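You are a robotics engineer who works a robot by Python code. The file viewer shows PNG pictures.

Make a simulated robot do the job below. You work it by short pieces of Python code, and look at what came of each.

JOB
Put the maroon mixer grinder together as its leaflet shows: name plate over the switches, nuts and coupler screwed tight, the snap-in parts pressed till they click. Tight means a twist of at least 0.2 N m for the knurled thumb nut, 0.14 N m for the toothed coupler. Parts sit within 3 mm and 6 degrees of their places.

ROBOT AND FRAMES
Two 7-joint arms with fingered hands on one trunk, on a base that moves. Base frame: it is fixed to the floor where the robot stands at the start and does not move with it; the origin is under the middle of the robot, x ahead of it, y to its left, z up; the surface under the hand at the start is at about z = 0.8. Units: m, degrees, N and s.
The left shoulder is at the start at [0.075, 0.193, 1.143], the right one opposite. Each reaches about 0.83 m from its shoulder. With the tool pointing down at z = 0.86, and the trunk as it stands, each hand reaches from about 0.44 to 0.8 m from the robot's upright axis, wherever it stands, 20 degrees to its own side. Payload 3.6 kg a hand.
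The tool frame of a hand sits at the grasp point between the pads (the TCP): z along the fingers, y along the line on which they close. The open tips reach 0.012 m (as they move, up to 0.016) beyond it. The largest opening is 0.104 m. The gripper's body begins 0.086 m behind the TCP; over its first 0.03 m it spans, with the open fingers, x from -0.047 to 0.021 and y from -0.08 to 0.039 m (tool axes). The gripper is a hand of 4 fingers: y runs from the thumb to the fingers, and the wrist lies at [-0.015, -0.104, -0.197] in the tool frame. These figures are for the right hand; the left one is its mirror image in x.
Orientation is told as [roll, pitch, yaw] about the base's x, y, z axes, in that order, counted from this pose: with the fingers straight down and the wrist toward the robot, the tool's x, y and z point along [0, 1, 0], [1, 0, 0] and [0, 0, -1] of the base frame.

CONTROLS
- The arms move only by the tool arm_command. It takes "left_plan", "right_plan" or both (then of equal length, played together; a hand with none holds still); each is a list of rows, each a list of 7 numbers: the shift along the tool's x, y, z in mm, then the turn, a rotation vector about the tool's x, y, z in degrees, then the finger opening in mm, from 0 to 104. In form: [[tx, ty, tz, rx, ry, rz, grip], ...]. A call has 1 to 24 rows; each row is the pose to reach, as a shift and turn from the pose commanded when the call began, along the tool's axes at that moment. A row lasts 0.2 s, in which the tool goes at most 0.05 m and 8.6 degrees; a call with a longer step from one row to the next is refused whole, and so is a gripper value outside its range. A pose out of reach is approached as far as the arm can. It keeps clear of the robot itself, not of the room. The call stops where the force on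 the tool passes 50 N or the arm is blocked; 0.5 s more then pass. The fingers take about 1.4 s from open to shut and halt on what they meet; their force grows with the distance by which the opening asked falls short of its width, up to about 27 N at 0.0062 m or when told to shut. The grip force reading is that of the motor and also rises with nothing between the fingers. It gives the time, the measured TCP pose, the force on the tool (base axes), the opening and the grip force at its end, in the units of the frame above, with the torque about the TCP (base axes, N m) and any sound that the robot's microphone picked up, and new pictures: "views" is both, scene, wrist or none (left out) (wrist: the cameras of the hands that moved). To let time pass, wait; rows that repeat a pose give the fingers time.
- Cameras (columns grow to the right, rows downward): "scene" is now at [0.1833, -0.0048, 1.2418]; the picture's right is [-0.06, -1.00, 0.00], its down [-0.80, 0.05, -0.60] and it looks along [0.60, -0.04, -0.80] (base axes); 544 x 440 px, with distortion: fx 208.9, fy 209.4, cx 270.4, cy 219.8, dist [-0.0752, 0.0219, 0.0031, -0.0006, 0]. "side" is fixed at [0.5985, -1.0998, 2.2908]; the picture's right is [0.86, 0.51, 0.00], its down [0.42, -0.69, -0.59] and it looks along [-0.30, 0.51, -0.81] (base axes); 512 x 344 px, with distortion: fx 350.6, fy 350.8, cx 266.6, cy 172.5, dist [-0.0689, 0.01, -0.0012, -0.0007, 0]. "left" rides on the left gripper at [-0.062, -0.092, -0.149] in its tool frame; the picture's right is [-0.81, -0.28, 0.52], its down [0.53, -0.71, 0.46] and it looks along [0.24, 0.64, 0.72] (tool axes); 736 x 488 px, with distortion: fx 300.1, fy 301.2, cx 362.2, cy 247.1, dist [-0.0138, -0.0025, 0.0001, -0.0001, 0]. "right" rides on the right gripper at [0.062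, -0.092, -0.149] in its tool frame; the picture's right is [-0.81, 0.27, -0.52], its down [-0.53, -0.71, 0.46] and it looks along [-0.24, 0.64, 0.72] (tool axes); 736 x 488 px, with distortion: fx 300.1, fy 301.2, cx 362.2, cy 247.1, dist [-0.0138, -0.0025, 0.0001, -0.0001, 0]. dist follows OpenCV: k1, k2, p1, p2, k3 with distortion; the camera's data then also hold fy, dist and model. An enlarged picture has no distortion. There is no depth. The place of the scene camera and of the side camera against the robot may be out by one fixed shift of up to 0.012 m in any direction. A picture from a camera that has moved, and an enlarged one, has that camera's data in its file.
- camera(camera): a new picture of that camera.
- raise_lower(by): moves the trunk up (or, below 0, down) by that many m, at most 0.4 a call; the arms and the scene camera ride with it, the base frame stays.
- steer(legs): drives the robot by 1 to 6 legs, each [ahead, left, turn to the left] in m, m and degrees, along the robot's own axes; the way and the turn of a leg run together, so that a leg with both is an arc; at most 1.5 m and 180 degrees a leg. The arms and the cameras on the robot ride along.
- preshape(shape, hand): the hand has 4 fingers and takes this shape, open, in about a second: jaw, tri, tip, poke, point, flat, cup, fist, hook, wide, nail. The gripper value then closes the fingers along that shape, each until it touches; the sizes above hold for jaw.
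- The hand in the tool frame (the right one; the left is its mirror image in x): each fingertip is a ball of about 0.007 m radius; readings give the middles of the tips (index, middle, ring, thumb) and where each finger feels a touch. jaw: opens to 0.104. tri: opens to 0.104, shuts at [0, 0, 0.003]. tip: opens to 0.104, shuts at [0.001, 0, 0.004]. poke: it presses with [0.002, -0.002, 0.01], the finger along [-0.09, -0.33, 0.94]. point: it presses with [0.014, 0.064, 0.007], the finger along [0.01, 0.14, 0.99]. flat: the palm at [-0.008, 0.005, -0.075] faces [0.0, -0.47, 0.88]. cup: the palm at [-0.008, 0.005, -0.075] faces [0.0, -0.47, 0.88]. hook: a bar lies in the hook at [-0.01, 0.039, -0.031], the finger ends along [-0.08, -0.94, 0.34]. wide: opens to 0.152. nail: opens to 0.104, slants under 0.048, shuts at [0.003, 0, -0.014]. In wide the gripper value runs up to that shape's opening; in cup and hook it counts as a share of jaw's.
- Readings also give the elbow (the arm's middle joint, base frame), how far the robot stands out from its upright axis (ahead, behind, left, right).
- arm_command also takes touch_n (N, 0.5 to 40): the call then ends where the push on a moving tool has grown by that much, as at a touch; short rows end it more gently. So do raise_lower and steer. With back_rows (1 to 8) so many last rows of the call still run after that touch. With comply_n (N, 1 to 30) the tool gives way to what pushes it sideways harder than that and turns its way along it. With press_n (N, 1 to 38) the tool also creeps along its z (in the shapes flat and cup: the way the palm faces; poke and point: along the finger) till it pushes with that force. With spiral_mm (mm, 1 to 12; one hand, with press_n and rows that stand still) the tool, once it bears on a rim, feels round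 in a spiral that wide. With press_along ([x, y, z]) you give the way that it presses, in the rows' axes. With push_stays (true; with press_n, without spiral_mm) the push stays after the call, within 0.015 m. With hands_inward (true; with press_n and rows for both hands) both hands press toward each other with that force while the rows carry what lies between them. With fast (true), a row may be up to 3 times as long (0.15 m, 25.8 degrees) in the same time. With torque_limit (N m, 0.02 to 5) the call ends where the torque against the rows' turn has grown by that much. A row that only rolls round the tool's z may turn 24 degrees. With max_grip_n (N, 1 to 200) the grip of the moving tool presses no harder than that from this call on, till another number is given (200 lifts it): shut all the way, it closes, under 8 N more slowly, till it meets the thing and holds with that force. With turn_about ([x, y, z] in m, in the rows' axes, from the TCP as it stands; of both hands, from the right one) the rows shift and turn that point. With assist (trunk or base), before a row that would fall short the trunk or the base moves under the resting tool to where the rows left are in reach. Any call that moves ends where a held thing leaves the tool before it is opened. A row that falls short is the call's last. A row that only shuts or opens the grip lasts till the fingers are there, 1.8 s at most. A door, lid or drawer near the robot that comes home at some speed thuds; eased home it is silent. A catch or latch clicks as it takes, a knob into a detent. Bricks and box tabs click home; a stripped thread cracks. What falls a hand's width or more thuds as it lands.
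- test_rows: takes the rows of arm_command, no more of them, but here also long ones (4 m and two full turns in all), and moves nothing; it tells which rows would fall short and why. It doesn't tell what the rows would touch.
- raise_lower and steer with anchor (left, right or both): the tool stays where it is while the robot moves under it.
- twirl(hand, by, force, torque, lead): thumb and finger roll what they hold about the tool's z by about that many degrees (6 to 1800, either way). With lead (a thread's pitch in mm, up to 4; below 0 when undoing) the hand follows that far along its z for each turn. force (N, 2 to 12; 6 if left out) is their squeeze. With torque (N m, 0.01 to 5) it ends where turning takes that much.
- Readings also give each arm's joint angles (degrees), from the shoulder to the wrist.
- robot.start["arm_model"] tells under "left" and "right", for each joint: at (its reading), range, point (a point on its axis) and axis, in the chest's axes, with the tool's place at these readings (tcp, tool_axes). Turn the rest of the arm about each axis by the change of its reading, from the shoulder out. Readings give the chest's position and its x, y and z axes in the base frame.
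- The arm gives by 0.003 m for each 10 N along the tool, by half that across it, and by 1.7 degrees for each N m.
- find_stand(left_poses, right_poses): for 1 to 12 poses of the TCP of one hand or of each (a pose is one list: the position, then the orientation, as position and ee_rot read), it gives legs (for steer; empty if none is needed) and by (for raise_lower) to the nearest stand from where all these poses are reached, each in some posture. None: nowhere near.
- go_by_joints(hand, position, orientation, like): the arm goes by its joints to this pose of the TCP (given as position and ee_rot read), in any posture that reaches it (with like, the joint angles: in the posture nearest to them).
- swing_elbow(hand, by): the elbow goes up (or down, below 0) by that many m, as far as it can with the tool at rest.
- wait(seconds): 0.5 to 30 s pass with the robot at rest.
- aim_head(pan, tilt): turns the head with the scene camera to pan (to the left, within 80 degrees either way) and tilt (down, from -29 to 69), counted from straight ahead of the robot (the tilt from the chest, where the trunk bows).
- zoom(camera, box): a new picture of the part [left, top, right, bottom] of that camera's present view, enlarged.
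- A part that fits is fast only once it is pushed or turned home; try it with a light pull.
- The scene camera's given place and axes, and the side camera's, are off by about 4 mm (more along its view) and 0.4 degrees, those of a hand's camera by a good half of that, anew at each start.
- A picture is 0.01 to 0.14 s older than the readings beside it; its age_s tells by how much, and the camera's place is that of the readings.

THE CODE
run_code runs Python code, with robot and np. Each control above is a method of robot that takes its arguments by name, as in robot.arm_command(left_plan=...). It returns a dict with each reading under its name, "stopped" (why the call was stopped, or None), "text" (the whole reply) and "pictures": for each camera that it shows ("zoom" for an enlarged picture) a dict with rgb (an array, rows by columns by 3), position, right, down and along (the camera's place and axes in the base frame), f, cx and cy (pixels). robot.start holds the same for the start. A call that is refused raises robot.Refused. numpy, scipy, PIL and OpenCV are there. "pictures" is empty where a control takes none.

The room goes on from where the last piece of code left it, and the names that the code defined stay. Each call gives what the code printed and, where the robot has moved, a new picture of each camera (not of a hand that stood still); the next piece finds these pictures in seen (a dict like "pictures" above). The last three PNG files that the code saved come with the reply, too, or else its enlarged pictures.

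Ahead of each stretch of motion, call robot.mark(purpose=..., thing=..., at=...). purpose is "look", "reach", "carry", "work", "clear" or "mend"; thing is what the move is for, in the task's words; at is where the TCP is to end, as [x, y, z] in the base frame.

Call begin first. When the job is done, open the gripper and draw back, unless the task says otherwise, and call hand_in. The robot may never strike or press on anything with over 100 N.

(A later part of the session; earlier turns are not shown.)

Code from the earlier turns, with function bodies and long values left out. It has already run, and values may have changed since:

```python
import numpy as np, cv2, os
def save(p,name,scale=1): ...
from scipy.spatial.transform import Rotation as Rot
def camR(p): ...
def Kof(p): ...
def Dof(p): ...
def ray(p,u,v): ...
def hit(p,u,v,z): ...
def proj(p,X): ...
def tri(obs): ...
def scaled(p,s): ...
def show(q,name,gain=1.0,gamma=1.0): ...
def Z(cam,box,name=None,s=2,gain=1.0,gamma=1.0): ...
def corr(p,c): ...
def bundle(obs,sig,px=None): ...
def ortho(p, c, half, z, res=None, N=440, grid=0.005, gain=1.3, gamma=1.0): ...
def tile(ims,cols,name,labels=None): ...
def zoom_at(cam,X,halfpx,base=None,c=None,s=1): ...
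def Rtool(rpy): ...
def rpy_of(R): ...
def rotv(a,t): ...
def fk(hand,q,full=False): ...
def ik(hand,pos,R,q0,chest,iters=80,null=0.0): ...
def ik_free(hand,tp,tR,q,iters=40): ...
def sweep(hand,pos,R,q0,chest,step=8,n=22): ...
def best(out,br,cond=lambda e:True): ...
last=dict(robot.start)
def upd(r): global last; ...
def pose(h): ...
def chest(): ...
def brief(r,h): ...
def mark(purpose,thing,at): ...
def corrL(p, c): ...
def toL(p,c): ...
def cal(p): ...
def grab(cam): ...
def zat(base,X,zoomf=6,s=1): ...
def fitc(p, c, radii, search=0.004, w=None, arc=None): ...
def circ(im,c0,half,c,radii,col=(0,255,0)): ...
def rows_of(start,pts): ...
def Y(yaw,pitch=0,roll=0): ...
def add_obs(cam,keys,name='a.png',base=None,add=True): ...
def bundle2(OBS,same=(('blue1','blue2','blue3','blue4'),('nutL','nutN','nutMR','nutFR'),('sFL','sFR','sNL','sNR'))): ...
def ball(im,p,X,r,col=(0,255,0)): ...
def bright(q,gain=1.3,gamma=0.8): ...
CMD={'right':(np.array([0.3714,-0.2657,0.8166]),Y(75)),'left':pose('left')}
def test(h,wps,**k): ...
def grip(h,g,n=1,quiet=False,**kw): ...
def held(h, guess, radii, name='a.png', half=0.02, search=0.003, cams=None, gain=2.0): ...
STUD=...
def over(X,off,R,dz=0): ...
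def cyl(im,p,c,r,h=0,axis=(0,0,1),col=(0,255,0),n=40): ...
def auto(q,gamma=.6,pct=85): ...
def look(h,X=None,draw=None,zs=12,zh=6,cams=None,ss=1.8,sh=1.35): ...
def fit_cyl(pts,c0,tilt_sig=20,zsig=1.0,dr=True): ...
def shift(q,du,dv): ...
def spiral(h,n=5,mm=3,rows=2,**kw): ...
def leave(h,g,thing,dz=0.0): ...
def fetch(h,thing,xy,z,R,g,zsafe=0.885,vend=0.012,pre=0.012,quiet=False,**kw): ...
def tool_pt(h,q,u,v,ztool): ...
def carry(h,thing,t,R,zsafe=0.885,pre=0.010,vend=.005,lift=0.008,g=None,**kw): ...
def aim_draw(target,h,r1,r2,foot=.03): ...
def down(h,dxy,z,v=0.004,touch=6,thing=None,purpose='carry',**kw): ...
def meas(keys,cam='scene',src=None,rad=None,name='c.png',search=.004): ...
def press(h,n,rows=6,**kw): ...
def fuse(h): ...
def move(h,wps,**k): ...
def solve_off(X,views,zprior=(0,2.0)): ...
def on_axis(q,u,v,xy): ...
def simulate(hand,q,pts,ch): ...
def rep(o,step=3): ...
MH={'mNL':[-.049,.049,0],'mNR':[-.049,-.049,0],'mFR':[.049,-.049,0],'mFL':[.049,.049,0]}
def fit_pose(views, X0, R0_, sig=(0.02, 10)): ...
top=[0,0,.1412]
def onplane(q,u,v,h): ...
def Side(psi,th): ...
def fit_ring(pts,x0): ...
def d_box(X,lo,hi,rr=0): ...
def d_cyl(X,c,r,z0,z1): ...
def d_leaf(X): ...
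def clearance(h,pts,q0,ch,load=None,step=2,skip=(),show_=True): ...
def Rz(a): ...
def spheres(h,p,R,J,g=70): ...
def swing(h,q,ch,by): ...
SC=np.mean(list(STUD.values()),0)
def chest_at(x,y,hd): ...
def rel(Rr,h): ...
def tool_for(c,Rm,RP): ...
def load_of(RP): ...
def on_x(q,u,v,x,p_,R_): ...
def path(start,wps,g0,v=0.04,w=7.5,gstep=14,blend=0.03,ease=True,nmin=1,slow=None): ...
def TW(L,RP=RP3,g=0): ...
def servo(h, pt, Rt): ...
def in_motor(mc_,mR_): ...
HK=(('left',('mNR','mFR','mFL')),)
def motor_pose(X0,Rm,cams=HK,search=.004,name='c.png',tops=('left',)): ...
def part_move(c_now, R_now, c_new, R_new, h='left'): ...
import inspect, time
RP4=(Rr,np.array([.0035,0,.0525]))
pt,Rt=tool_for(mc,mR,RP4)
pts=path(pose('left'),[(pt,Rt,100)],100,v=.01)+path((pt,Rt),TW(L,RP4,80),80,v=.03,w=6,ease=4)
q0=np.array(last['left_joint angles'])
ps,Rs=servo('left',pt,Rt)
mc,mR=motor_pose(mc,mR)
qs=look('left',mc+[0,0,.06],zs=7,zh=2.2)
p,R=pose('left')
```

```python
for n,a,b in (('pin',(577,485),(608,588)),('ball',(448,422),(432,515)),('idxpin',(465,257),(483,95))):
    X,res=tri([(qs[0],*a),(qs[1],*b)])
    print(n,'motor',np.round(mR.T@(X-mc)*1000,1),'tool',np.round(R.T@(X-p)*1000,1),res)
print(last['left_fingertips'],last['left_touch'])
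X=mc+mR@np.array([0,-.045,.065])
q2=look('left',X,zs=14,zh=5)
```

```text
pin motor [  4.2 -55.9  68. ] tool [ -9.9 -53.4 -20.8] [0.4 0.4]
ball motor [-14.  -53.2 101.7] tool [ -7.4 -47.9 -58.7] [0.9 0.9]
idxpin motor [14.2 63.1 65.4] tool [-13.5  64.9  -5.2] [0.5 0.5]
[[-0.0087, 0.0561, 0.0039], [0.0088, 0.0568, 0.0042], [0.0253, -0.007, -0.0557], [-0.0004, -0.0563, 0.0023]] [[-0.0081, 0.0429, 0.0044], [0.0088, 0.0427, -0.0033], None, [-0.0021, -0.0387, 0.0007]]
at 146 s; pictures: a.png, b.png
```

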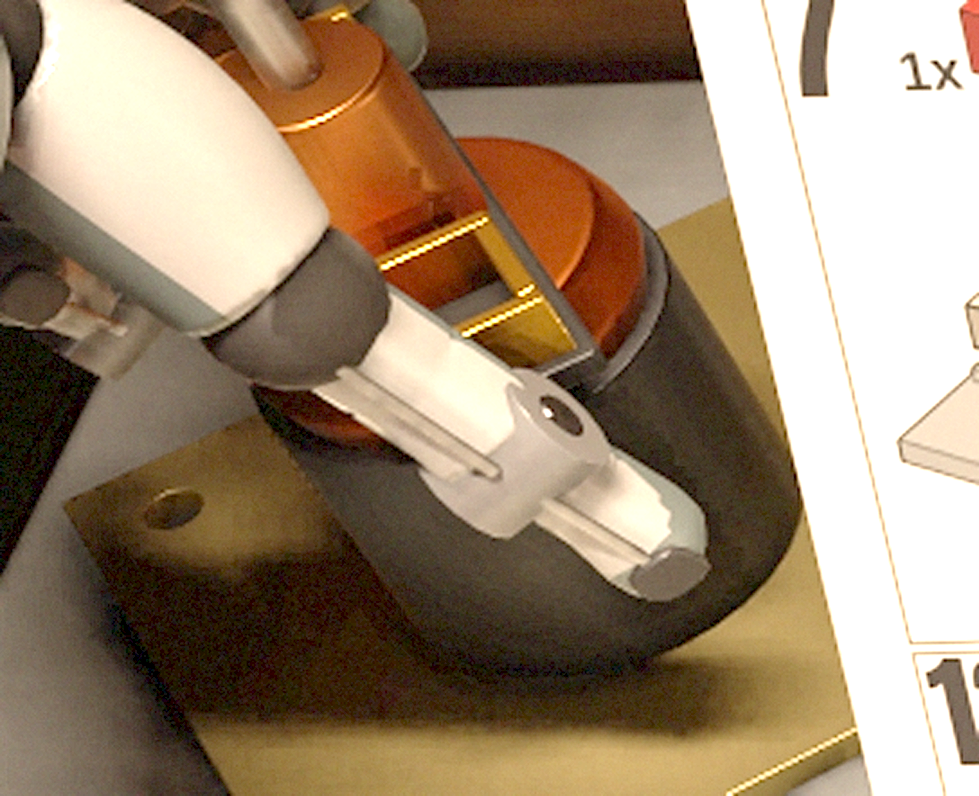

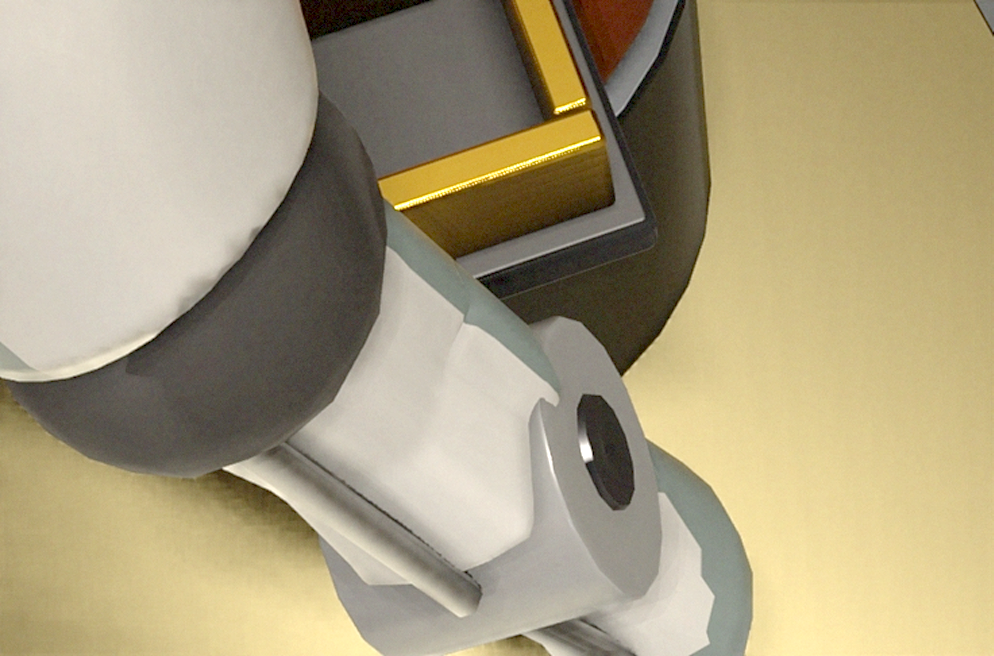

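```python
c,Rc=CMD['left']
mark('mend','motor',pose('left')[0]+[0,0,.0035])
r=move('left',[(c+[0,0,.0035]+mR@np.array([-.0005,0,0]),Rc,90)],v=.004,quiet=True)
r=grip('left',0,n=2)
print(r['left_touch'])
mc,mR=motor_pose(mc,mR); in_motor(mc,mR)
p,R=pose('left'); print(np.round(mR.T@(p-mc)*1000,1))
for t in r['left_touch']:
    if t: print('touch in motor',np.round(mR.T@(p+R@np.array(t)-mc)*1000,1))
qs=look('left',mc+[0,0,.06],zs=7,zh=2.2)
```

```text
t=147.0 stop=None pos=[0.7583, 0.2618, 0.8582] rot=[-24.9, -4.8, 37.5] F=[-0.4, -1.4, -0.7] T=[0.01, -0.07, 0.09] w=0.0753 g=26.8
   q=[53.4, 23.8, -1.6, 53.4, 22.5, -43.1, 31.4] elbow=[0.3254, 0.1894, 1.0462]
   > left_touch: [[-0.0089, 0.0453, -0.0011], [0.0076, 0.0443, -0.0076], -, [-0.0006, -0.0383, -0.0108]]
   > left joints allow a turn about the tool's z of: [20.0, -60.0]
   tips [[-0.009, 0.048, 0.0045], [0.0087, 0.0407, 0.0035], [0.0247, -0.0061, -0.063], [0.0001, -0.0403, 0.0044]]
[[-0.0089, 0.0453, -0.0011], [0.0076, 0.0443, -0.0076], None, [-0.0006, -0.0383, -0.0108]]
motor [0.7557 0.2651 0.8055] rpy [  0.03  -0.03 -53.29] err 0.07 | in tool [25.9 -4.4 45.8] [ 4.8 -4.9  0.4]
   tips in motor [array([13.6, 48.1, 56.4]), array([-2.8, 41.1, 49.2]), array([  6.5, -39.7,  45.3])]
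[ 4.2  0.1 52.7]
touch in motor [11.2 45.  61.2]
touch in motor [-6.5 43.8 60. ]
touch in motor [  0.8 -38.9  59.5]
at 147 s; pictures: scene, left, side, c.png, a.png, b.png
```

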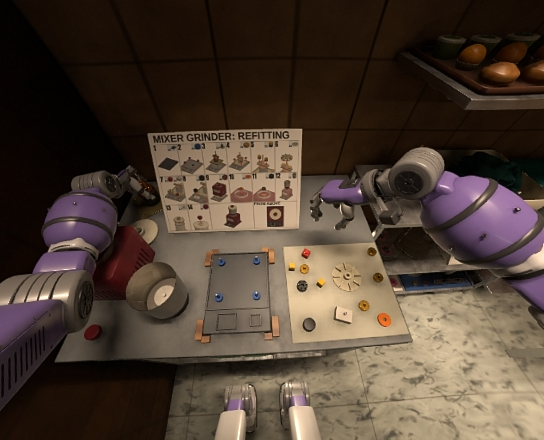

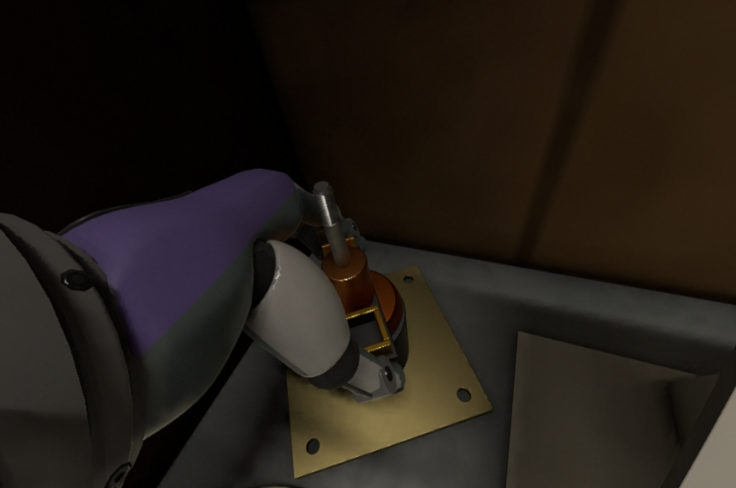

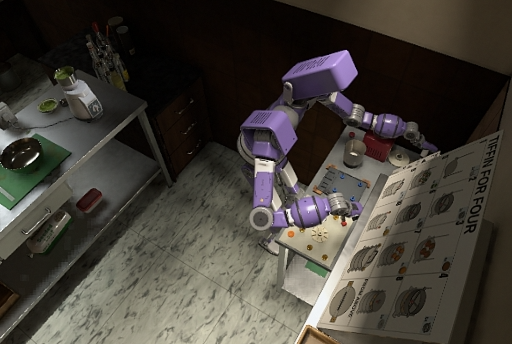

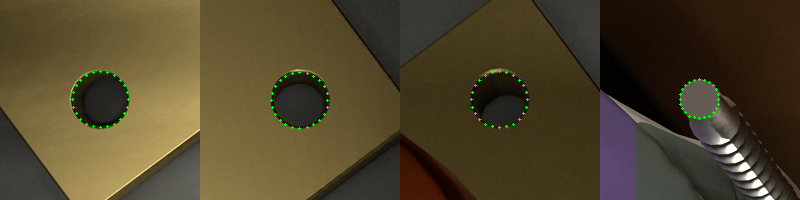

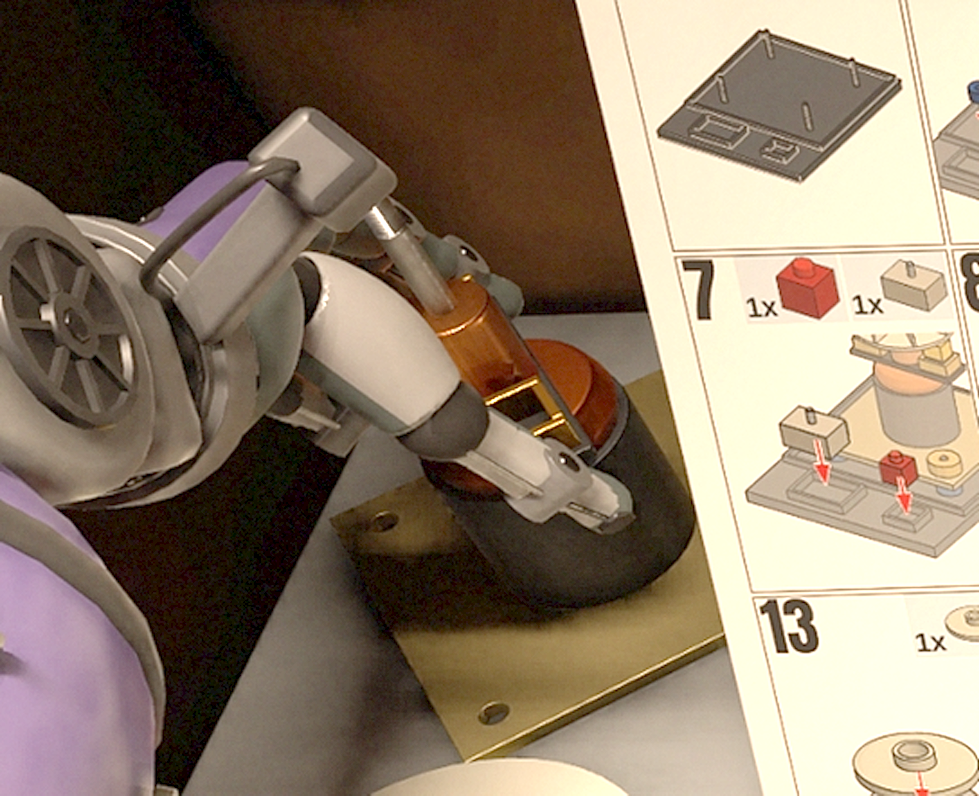

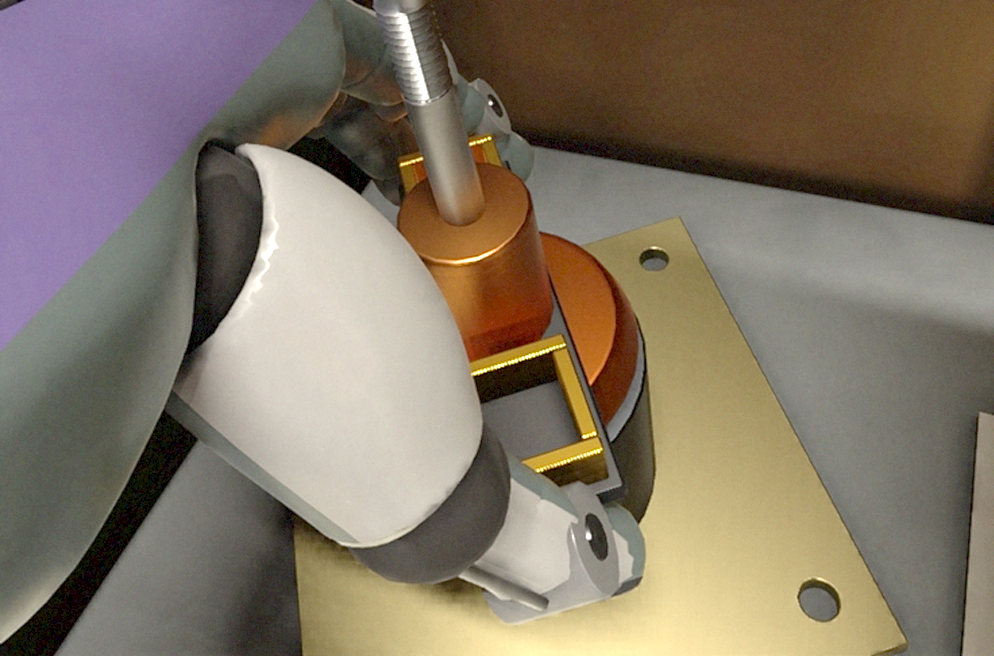

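```python
p,R=pose('left'); RPg=(mR.T@R,mR.T@(p-mc))
c,Rc=CMD['left']
mark('carry','motor',p+[0,.002,.018])
r=move('left',[(c+[0,.002,.018],Rc,0)],v=.005,ease=2,hold=2)
p,R=pose('left')
Rm0=R@RPg[0].T; mc0=p-Rm0@RPg[1]
mc,mR=motor_pose(mc0,Rm0); in_motor(mc,mR)
print('slip',np.round(mR.T@(p-mc)*1000-RPg[1]*1000,1),np.round(Rot.from_matrix(Rm0.T@mR).as_euler('xyz',degrees=True),2))
print(r['left_touch'])
qs=look('left',mc+[0,0,.06],zs=7,zh=2.2)
```

```text
t=148.7 stop=None pos=[0.7584, 0.2644, 0.8798] rot=[-24.9, -4.6, 37.3] F=[-0.9, 0.3, -12.4] T=[-0.06, -0.02, 0.01] w=0.075 g=26.7
   q=[53.6, 24.8, -1.2, 56.8, 22.8, -46.7, 31.8] elbow=[0.3254, 0.1957, 1.0481]
   > left_touch: [[-0.0095, 0.0453, -0.0005], [0.0086, 0.0451, -0.007], -, [-0.0001, -0.0396, -0.0107]]
   > left joints allow a turn about the tool's z of: [40.0, -60.0]
   meas-cmd [ 0.9 -0.3 -0.9]
motor [0.7543 0.2723 0.8274] rpy [ -0.08   2.56 -53.75] err 0.05 | in tool [30.  -2.7 43.8] [ 4.7 -7.4  0.7]
   tips in motor [array([14.3, 46.6, 56.5]), array([-1.3, 39.8, 48.4]), array([  8.4, -40.6,  45.5])]
slip [ 2.2 -1.6  0.1] [ 0.09  2.6  -0.25]
[[-0.0095, 0.0453, -0.0005], [0.0086, 0.0451, -0.007], None, [-0.0001, -0.0396, -0.0107]]
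at 149 s; pictures: scene, left, side, c.png, a.png, b.png
```

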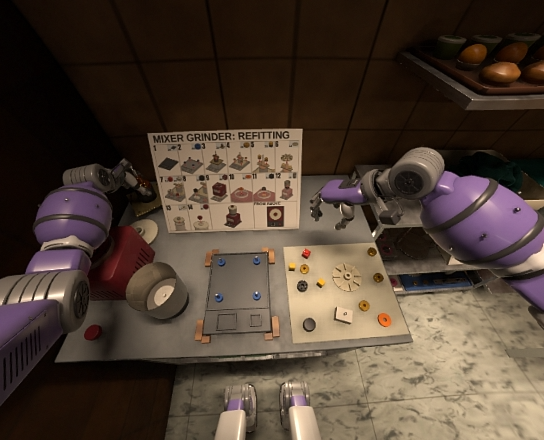

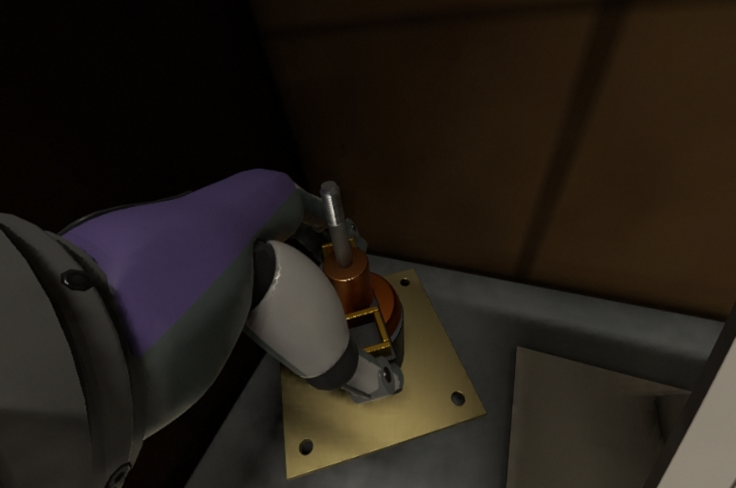

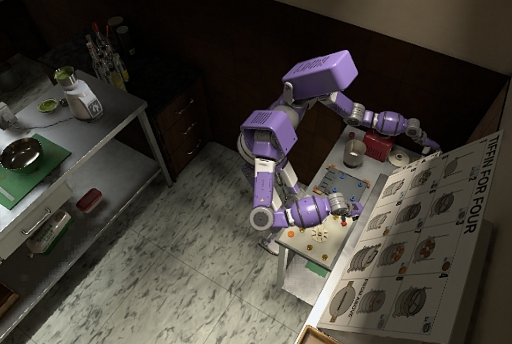

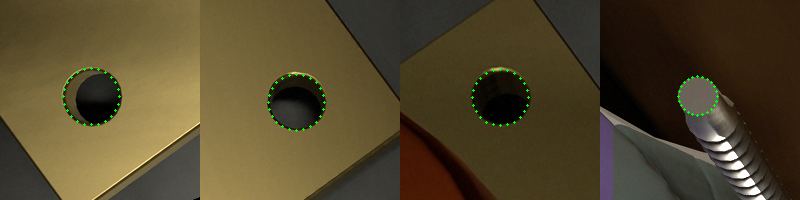

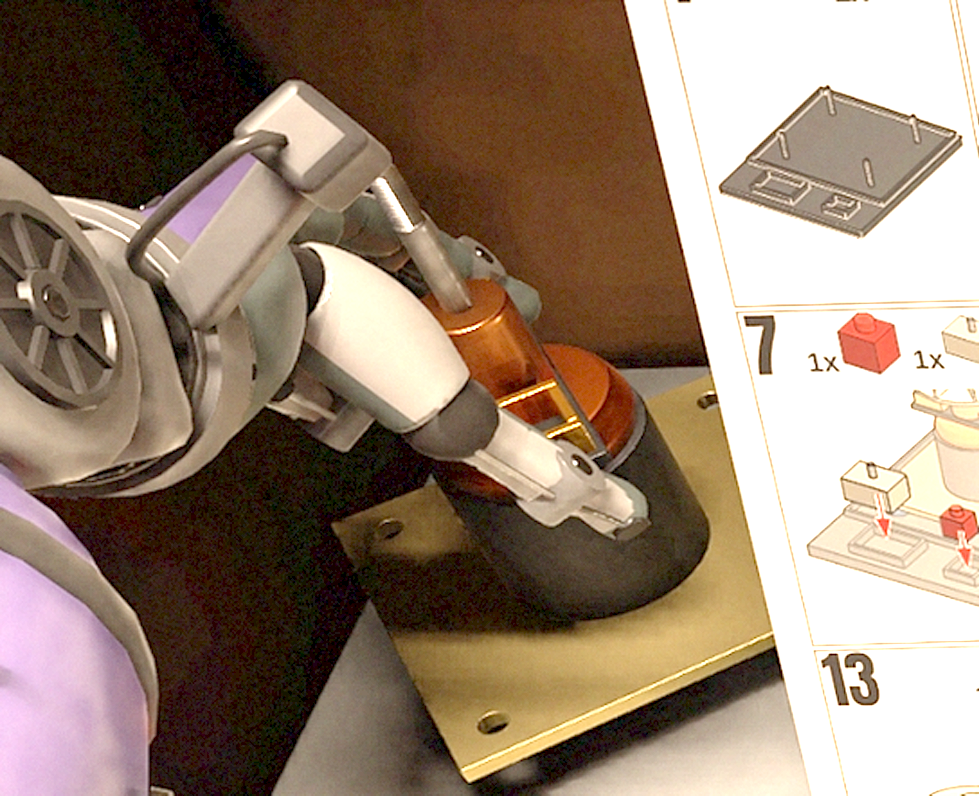

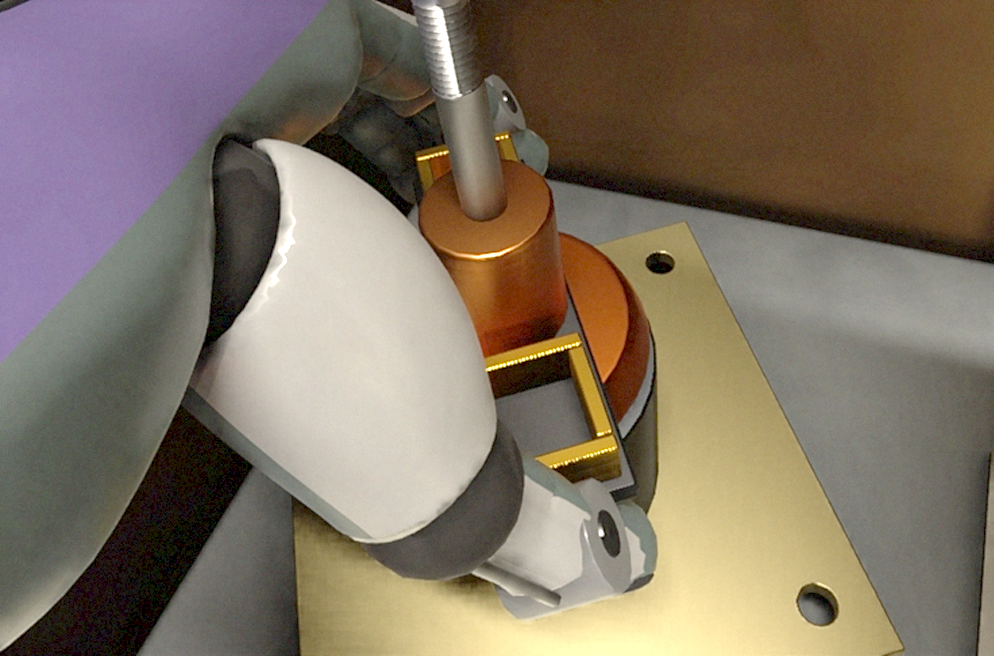

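```python
mc,mR=motor_pose(mc,mR); in_motor(mc,mR)
p,R=pose('left'); RP5=(mR.T@R,mR.T@(p-mc))
L=[((0.756,0.271,0.87),-56),((0.745,0.270,0.985),-66),((0.615,0.258,0.985),-72),((0.575,0.13,0.98),-105),((0.53,0,0.945),-150),((SC[0],SC[1],0.89),-180),((SC[0],SC[1],0.862),-180)]
pts=path(CMD['left'],TW(L,RP5,0),0,v=.028,w=6,ease=4,slow=[.5,.8,1,1,1,1,.5])
print(len(pts))
o=clearance('left',pts,np.array(last['left_joint angles']),chest(),load_of(RP5),step=2)
```

```text
motor [0.7543 0.2723 0.8274] rpy [ -0.07   2.56 -53.76] err 0.05 | in tool [30.  -2.7 43.8] [ 4.7 -7.4  0.7]
   tips in motor [array([14.3, 46.6, 56.5]), array([-1.2, 39.8, 48.4]), array([  8.4, -40.6,  45.5])]
37
0 [0.758 0.265 0.882] [ 53  25  -1  58  23 -47  32] e0 m48 elb [0.32 0.2  1.05] wall/load 7
2 [0.758 0.265 0.896] [ 53  26  -1  60  25 -49  31] e0 m49 elb [0.32 0.2  1.05] wall/load 7
4 [0.758 0.265 0.925] [ 54  27   0  63  28 -53  30] e0 m50 elb [0.32 0.21 1.05] wall/load 9
6 [0.754 0.264 0.967] [ 55  30   0  67  32 -59  27] e0 m53 elb [0.32 0.22 1.07] wall/load 11
8 [0.749 0.264 1.011] [ 58  32   0  70  37 -66  24] e0 m49 elb [0.33 0.23 1.08] wall/load 13
10 [0.724 0.261 1.037] [ 56  35   2  78  41 -71  24] e0 m44 elb [0.32 0.25 1.08] wall/wrist 15
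12 [0.669 0.256 1.038] [ 44  38   8  92  46 -76  26] e0 m39 elb [0.27 0.27 1.06] wall/wrist 13
14 [0.619 0.244 1.037] [ 34  40  15 104  50 -78  27] e0 m37 elb [0.23 0.27 1.04] wall/fore 15
16 [0.599 0.203 1.036] [ 33  40  14 106  59 -80  19] e0 m35 elb [0.22 0.27 1.04] wall/fore 23
18 [0.583 0.157 1.034] [ 34  39  10 108  65 -82  13] e0 m33 elb [0.23 0.27 1.04] housing/load 31
20 [0.568 0.115 1.029] [ 36  38   6 108  71 -84   7] e0 m31 elb [0.24 0.26 1.04] housing/load 35
22 [0.556 0.081 1.021] [ 39  36   1 106  75 -87  -1] e0 m28 elb [0.25 0.25 1.04] housing/load 38
24 [0.543 0.048 1.012] [ 42  34  -4 103  79 -90  -8] e0 m25 elb [0.27 0.24 1.04] jar/load 46
26 [0.529 0.015 1.002] [ 45  31 -10 100  82 -94 -15] e0 m21 elb [0.29 0.23 1.04] jar/load 45
28 [ 0.506 -0.014  0.986] [ 47  28 -15  99  84 -97 -22] e0 m18 elb [0.29 0.21 1.03] jar/load 44
30 [ 0.472 -0.039  0.965] [  46   26  -20   99   85 -100  -28] e0 m15 elb [0.29 0.2  1.02] jar/load 47
32 [ 0.443 -0.059  0.943] [  46   24  -26   98   85 -103  -35] e0 m12 elb [0.3  0.18 1.02] jar/load 55
34 [ 0.437 -0.063  0.922] [  44   23  -27   97   83 -101  -37] e0 m14 elb [0.29 0.18 1.01] jar/elbow 55
36 [ 0.437 -0.063  0.915] [  43   23  -27   96   83 -101  -38] e0 m14 elb [0.28 0.18 1.01] jar/elbow 55
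  min: wall/load@0 7, back/load@3 25, leaf/load@9 13, housing/load@17 29, jar/load@28 44, table/ringf@0 93, trunk/@36 158 | margin 12 err 0.1
at 149 s; pictures: c.png
```

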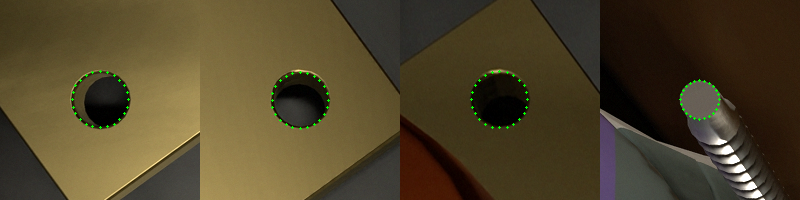

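```python
W=TW([((0.756,0.269,0.87),-57),((0.745,0.269,0.985),-66)],RP5,0)
mark('carry','motor',W[-1][0])
r=move('left',W,v=.018,w=5,ease=4,blend=.03)
def mcheck(RP,zs=6,zh=2.2):
    global mc,mR,qs
    p,R=pose('left')
    Rm0=R@RP[0].T; mc0=p-Rm0@RP[1]
    mc,mR=motor_pose(mc0,Rm0,cams=[c for c in HK if c[0]=='left']); in_motor(mc,mR)
    print('slip',np.round(mR.T@(p-mc)*1000-RP[1]*1000,1),np.round(Rot.from_matrix(Rm0.T@mR).as_euler('xyz',degrees=True),2))
    qs=look('left',mc+[0,0,.06],zs=zs,zh=zh)
print(HK)
mcheck(RP5)
```

```text
t=151.8 stop=None pos=[0.7481, 0.264, 1.0362] rot=[-27.3, -4.5, 25.4] F=[1.3, -0.5, -11.6] T=[-0.09, 0.01, -0.01] w=0.0746 g=26.4
   q=[61.1, 33.3, 0.3, 70.7, 39.0, -69.2, 22.4] elbow=[0.3335, 0.2392, 1.0922]
   > left_touch: [[-0.008, 0.0453, 0.0005], [0.008, 0.0448, -0.0068], -, [-0.0002, -0.0393, -0.0102]]
   > left joints allow a turn about the tool's z of: [60.0, -80.0]
   meas-cmd [ 1.8  1.5 -1.6]
(('left', ('mNR', 'mFR', 'mFL')),)
motor [0.7455 0.2697 0.9826] rpy [ -0.27   1.68 -66.1 ] err 0.01 | in tool [30.  -4.2 44.6] [ 4.8 -9.   0.9]
   tips in motor [array([12.2, 47.9, 57.8]), array([-3.1, 41.1, 49.2]), array([  7. , -39.3,  46.5])]
slip [-1.8  1.3  1. ] [-0.15  1.51 -0.24]
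at 152 s; pictures: scene, left, side, c.png, a.png, b.png
```

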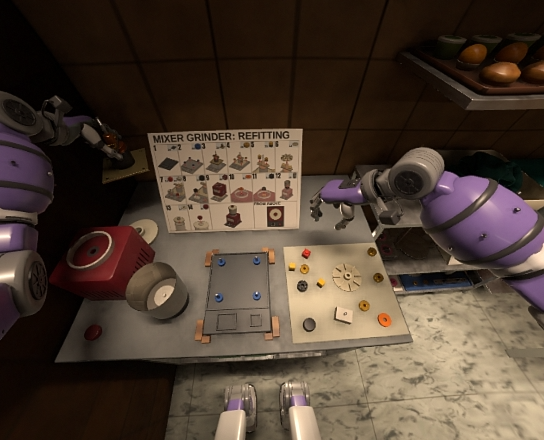

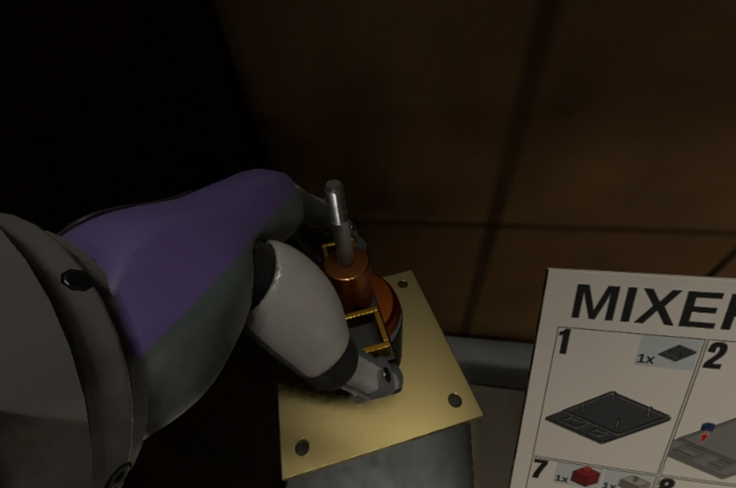

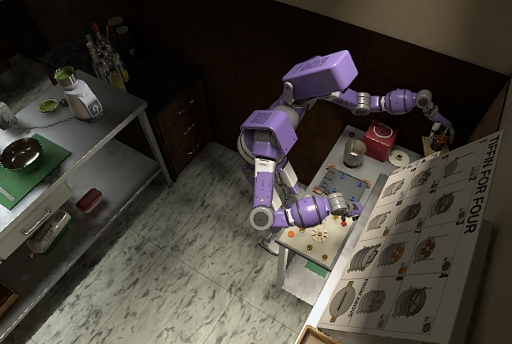

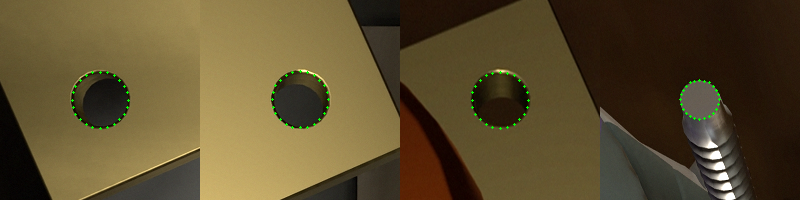

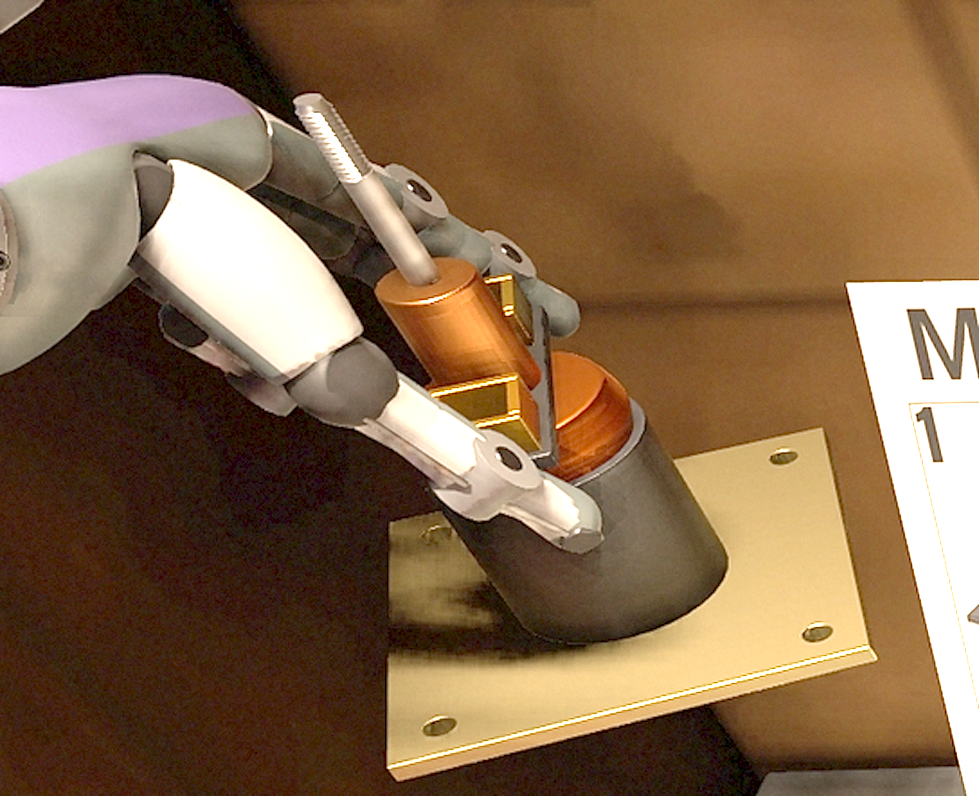

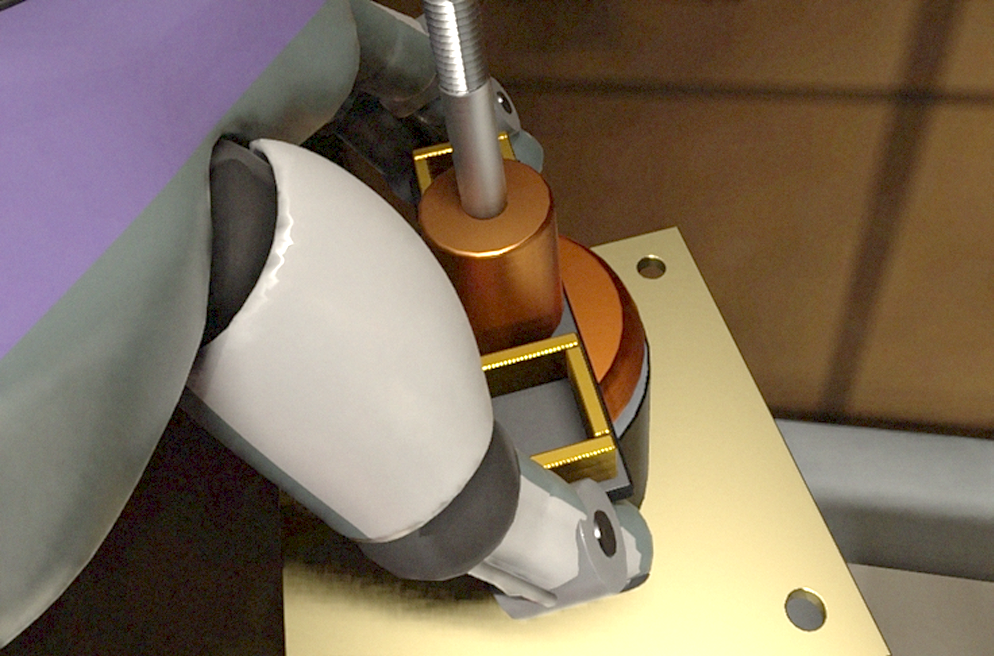

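```python
p,R=pose('left'); RP6=(RP5[0],mR.T@(p-mc)); RP6=(RP5[0],(RP5[1]+RP6[1])/2)
L=[((0.615,0.252,0.985),-73),((0.575,0.13,0.98),-105),((0.53,0,0.945),-150),((SC[0],SC[1],0.89),-180),((SC[0],SC[1],0.866),-180)]
W=TW(L,RP6,0); kw=dict(v=.028,w=6.5,ease=4,blend=.04,slow=[1,1,1,1,.6])
pts=path(CMD['left'],W,0,**kw); print(len(pts))
o=clearance('left',pts,np.array(last['left_joint angles']),chest(),load_of(RP6),step=3)
```

```text
27
0 [0.743 0.262 1.038] [ 60  33   1  73  39 -70  23] e0 m45 elb [0.33 0.24 1.09] leaf/load 10
3 [0.692 0.256 1.038] [ 49  37   6  87  44 -74  25] e0 m41 elb [0.29 0.26 1.07] wall/wrist 15
6 [0.619 0.235 1.038] [ 35  39  14 104  51 -79  25] e0 m36 elb [0.23 0.27 1.04] wall/fore 18
9 [0.588 0.168 1.035] [ 34  39  12 107  63 -82  15] e0 m33 elb [0.23 0.27 1.04] housing/load 30
12 [0.565 0.103 1.027] [ 37  37   5 107  72 -86   4] e0 m29 elb [0.24 0.26 1.04] housing/load 34
15 [0.544 0.049 1.012] [ 42  34  -4 103  79 -90  -8] e0 m25 elb [0.27 0.24 1.04] jar/load 46
18 [ 0.519 -0.001  0.995] [ 47  29 -13  99  83 -96 -19] e0 m19 elb [0.29 0.22 1.03] jar/load 43
21 [ 0.467 -0.043  0.961] [  46   25  -21   99   85 -101  -29] e0 m14 elb [0.29 0.19 1.02] jar/load 49
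24 [ 0.438 -0.064  0.927] [  44   23  -27   97   83 -102  -36] e0 m13 elb [0.29 0.18 1.01] jar/elbow 53
26 [ 0.438 -0.064  0.919] [  44   23  -27   96   83 -101  -38] e0 m14 elb [0.29 0.18 1.01] jar/elbow 53
  min: wall/fore@5 15, back/load@0 43, leaf/load@0 10, housing/load@8 29, jar/load@18 43, table/ringf@26 128, trunk/@26 158 | margin 12 err 0.1
at 152 s; pictures: none, as the robot has not moved
```

```python
L=[((0.615,0.252,0.985),-73),((0.575,0.13,0.98),-105),((0.53,0,0.945),-150),((SC[0],SC[1],0.893),-180),((SC[0],SC[1],0.872),-180)]
W=TW(L,RP6,0); kw=dict(v=.031,w=7.3,ease=3.5,blend=.04,slow=[1,1,1,1,.7])
pts=path(CMD['left'],W,0,**kw); print(len(pts)); assert len(pts)<=24
mark('carry','motor',W[-1][0])
r=move('left',W,**kw)
print(r['left_touch'])
p,R=pose('left'); RP7=(R.T@Rz(-180),)
Rm0=R@(RP5[0].T)@Rot.from_euler('y',1.5,degrees=True).as_matrix(); RPt=(Rm0.T@R,RP6[1]+[-.001,0,0])
mcheck(RPt,zs=3.5,zh=1.6)
```

```text
24
t=157.2 stop=None pos=[0.4374, -0.0645, 0.9268] rot=[-27.7, -4.8, -88.8] F=[-0.8, 0.2, -11.5] T=[0.02, 0.06, 0.01] w=0.0733 g=27.0
   q=[46.8, 27.4, -32.6, 97.0, 88.0, -96.7, -36.2] elbow=[0.2927, 0.1981, 1.0257]
   > left_touch: [[-0.0077, 0.045, -0.0006], [0.0076, 0.0467, -0.0083], -, [0.0007, -0.0383, -0.0112]]
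   > left joints allow a turn about the tool's z of: [140.0, -220.0]
   meas-cmd [-0.9 -0.8  1.6]
[[-0.0077, 0.045, -0.0006], [0.0076, 0.0467, -0.0083], None, [0.0007, -0.0383, -0.0112]]
motor [ 0.4469 -0.0678  0.8746] rpy [  0.04   3.42 179.34] err 0.06 | in tool [32.7 -0.9 41.9] [  4.7 -11.1   1.2]
   tips in motor [array([12.8, 44.6, 56.6]), array([-2.3, 37.3, 47.3]), array([  9.3, -42.3,  45.5])]
slip [ 1.9 -2.4 -0.6] [-0.13  2.14 -0.58]
at 157 s; pictures: scene, left, side, c.png, a.png, b.png
```

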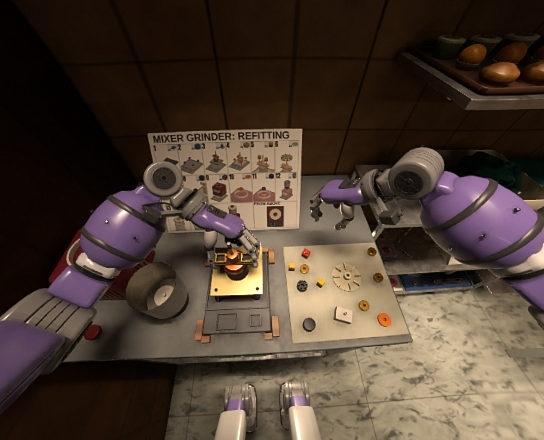

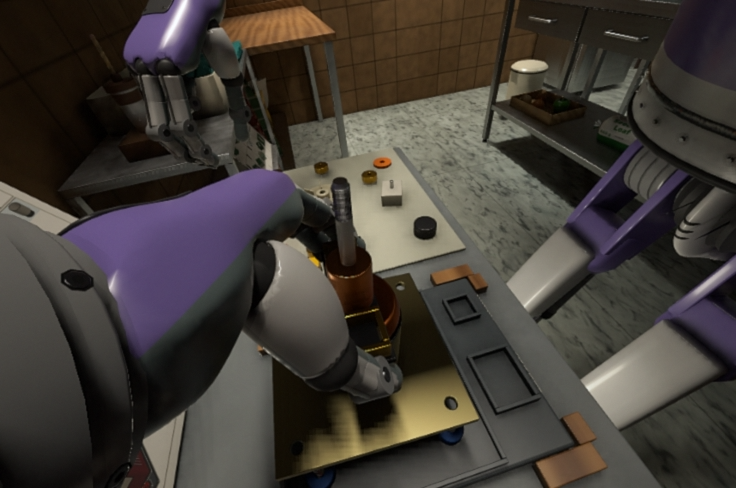

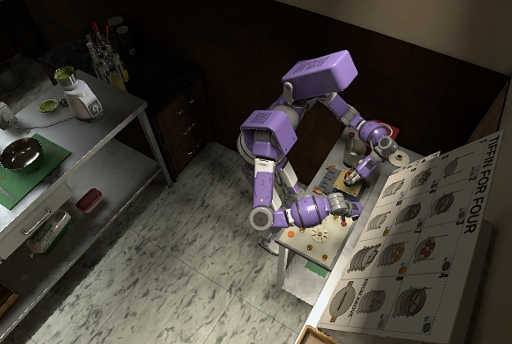

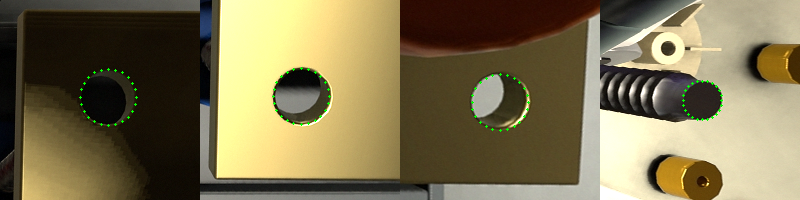

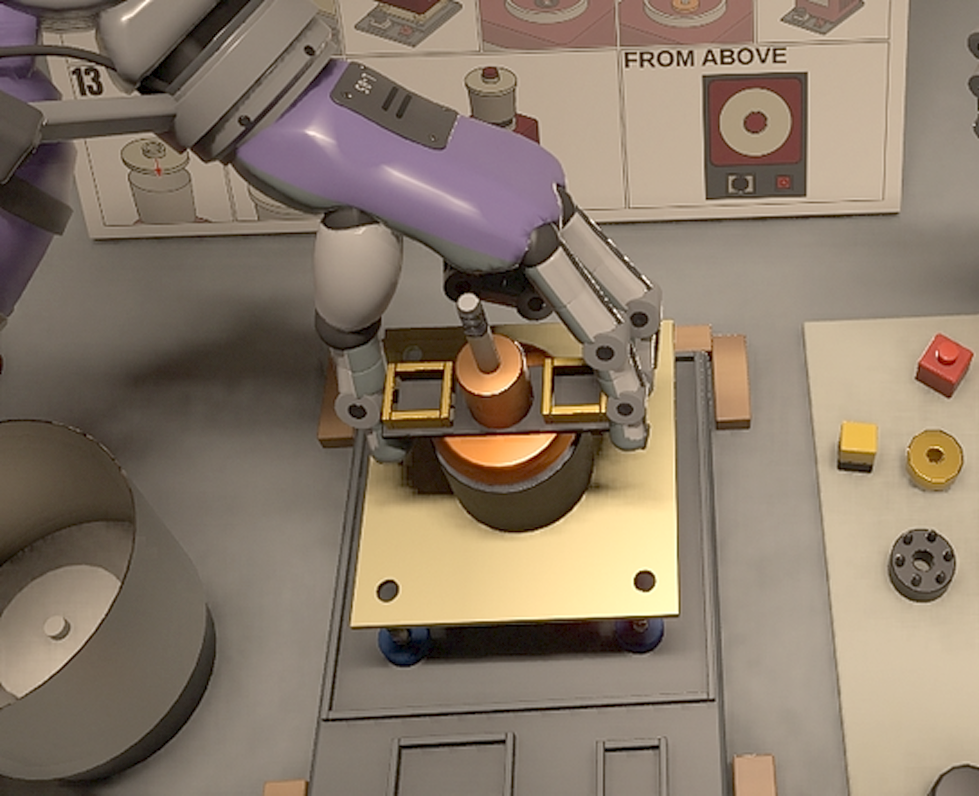

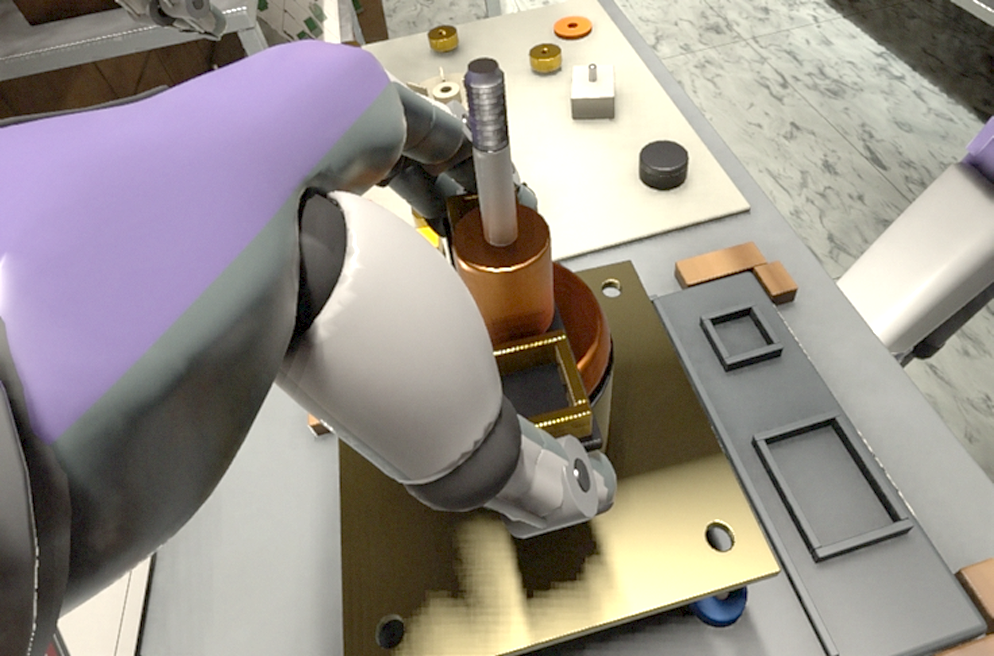

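```python
print(STUD, MH)
from PIL import ImageDraw
def ring(im,q,X,r,col=(0,255,0),n=40,Rm=np.eye(3)):
    a=np.linspace(0,2*np.pi,n,endpoint=False); pts=np.array(X)+(Rm@np.array([r*np.cos(a),r*np.sin(a),0*a])).T
    for u,v in proj(q,pts):
        if 0<=u<im.shape[1]-1 and 0<=v<im.shape[0]-1: im[int(round(v)),int(round(u))]=col; im[int(round(v)),min(int(round(u))+1,im.shape[1]-1)]=col
def drawm(im,q):
    for k,X in STUD.items():
        X=np.array(X); ring(im,q,X,.002,(255,0,0),16); ring(im,q,[X[0],X[1],.829],.003,(255,0,0),16); ring(im,q,[X[0],X[1],.829],.0125,(255,0,255),40)
    for k,m in MH.items(): ring(im,q,mc+mR@m,.0042,Rm=mR,n=20)
    ring(im,q,mc+mR@top,.003,Rm=mR,n=16)
qs=look('left',np.array([SC[0]-.02,SC[1],.86]),drawm,zs=6,zh=3,cams=('scene','left','right'))
```

```text
{'sFL': array([ 0.493 , -0.0156,  0.8467]), 'sFR': array([ 0.4933, -0.1135,  0.8467]), 'sNL': array([ 0.3946, -0.0155,  0.8467]), 'sNR': array([ 0.3948, -0.1135,  0.8467])} {'mNL': [-0.049, 0.049, 0], 'mNR': [-0.049, -0.049, 0], 'mFR': [0.049, -0.049, 0], 'mFL': [0.049, 0.049, 0]}
at 157 s; pictures: a.png, b.png, c.png
```

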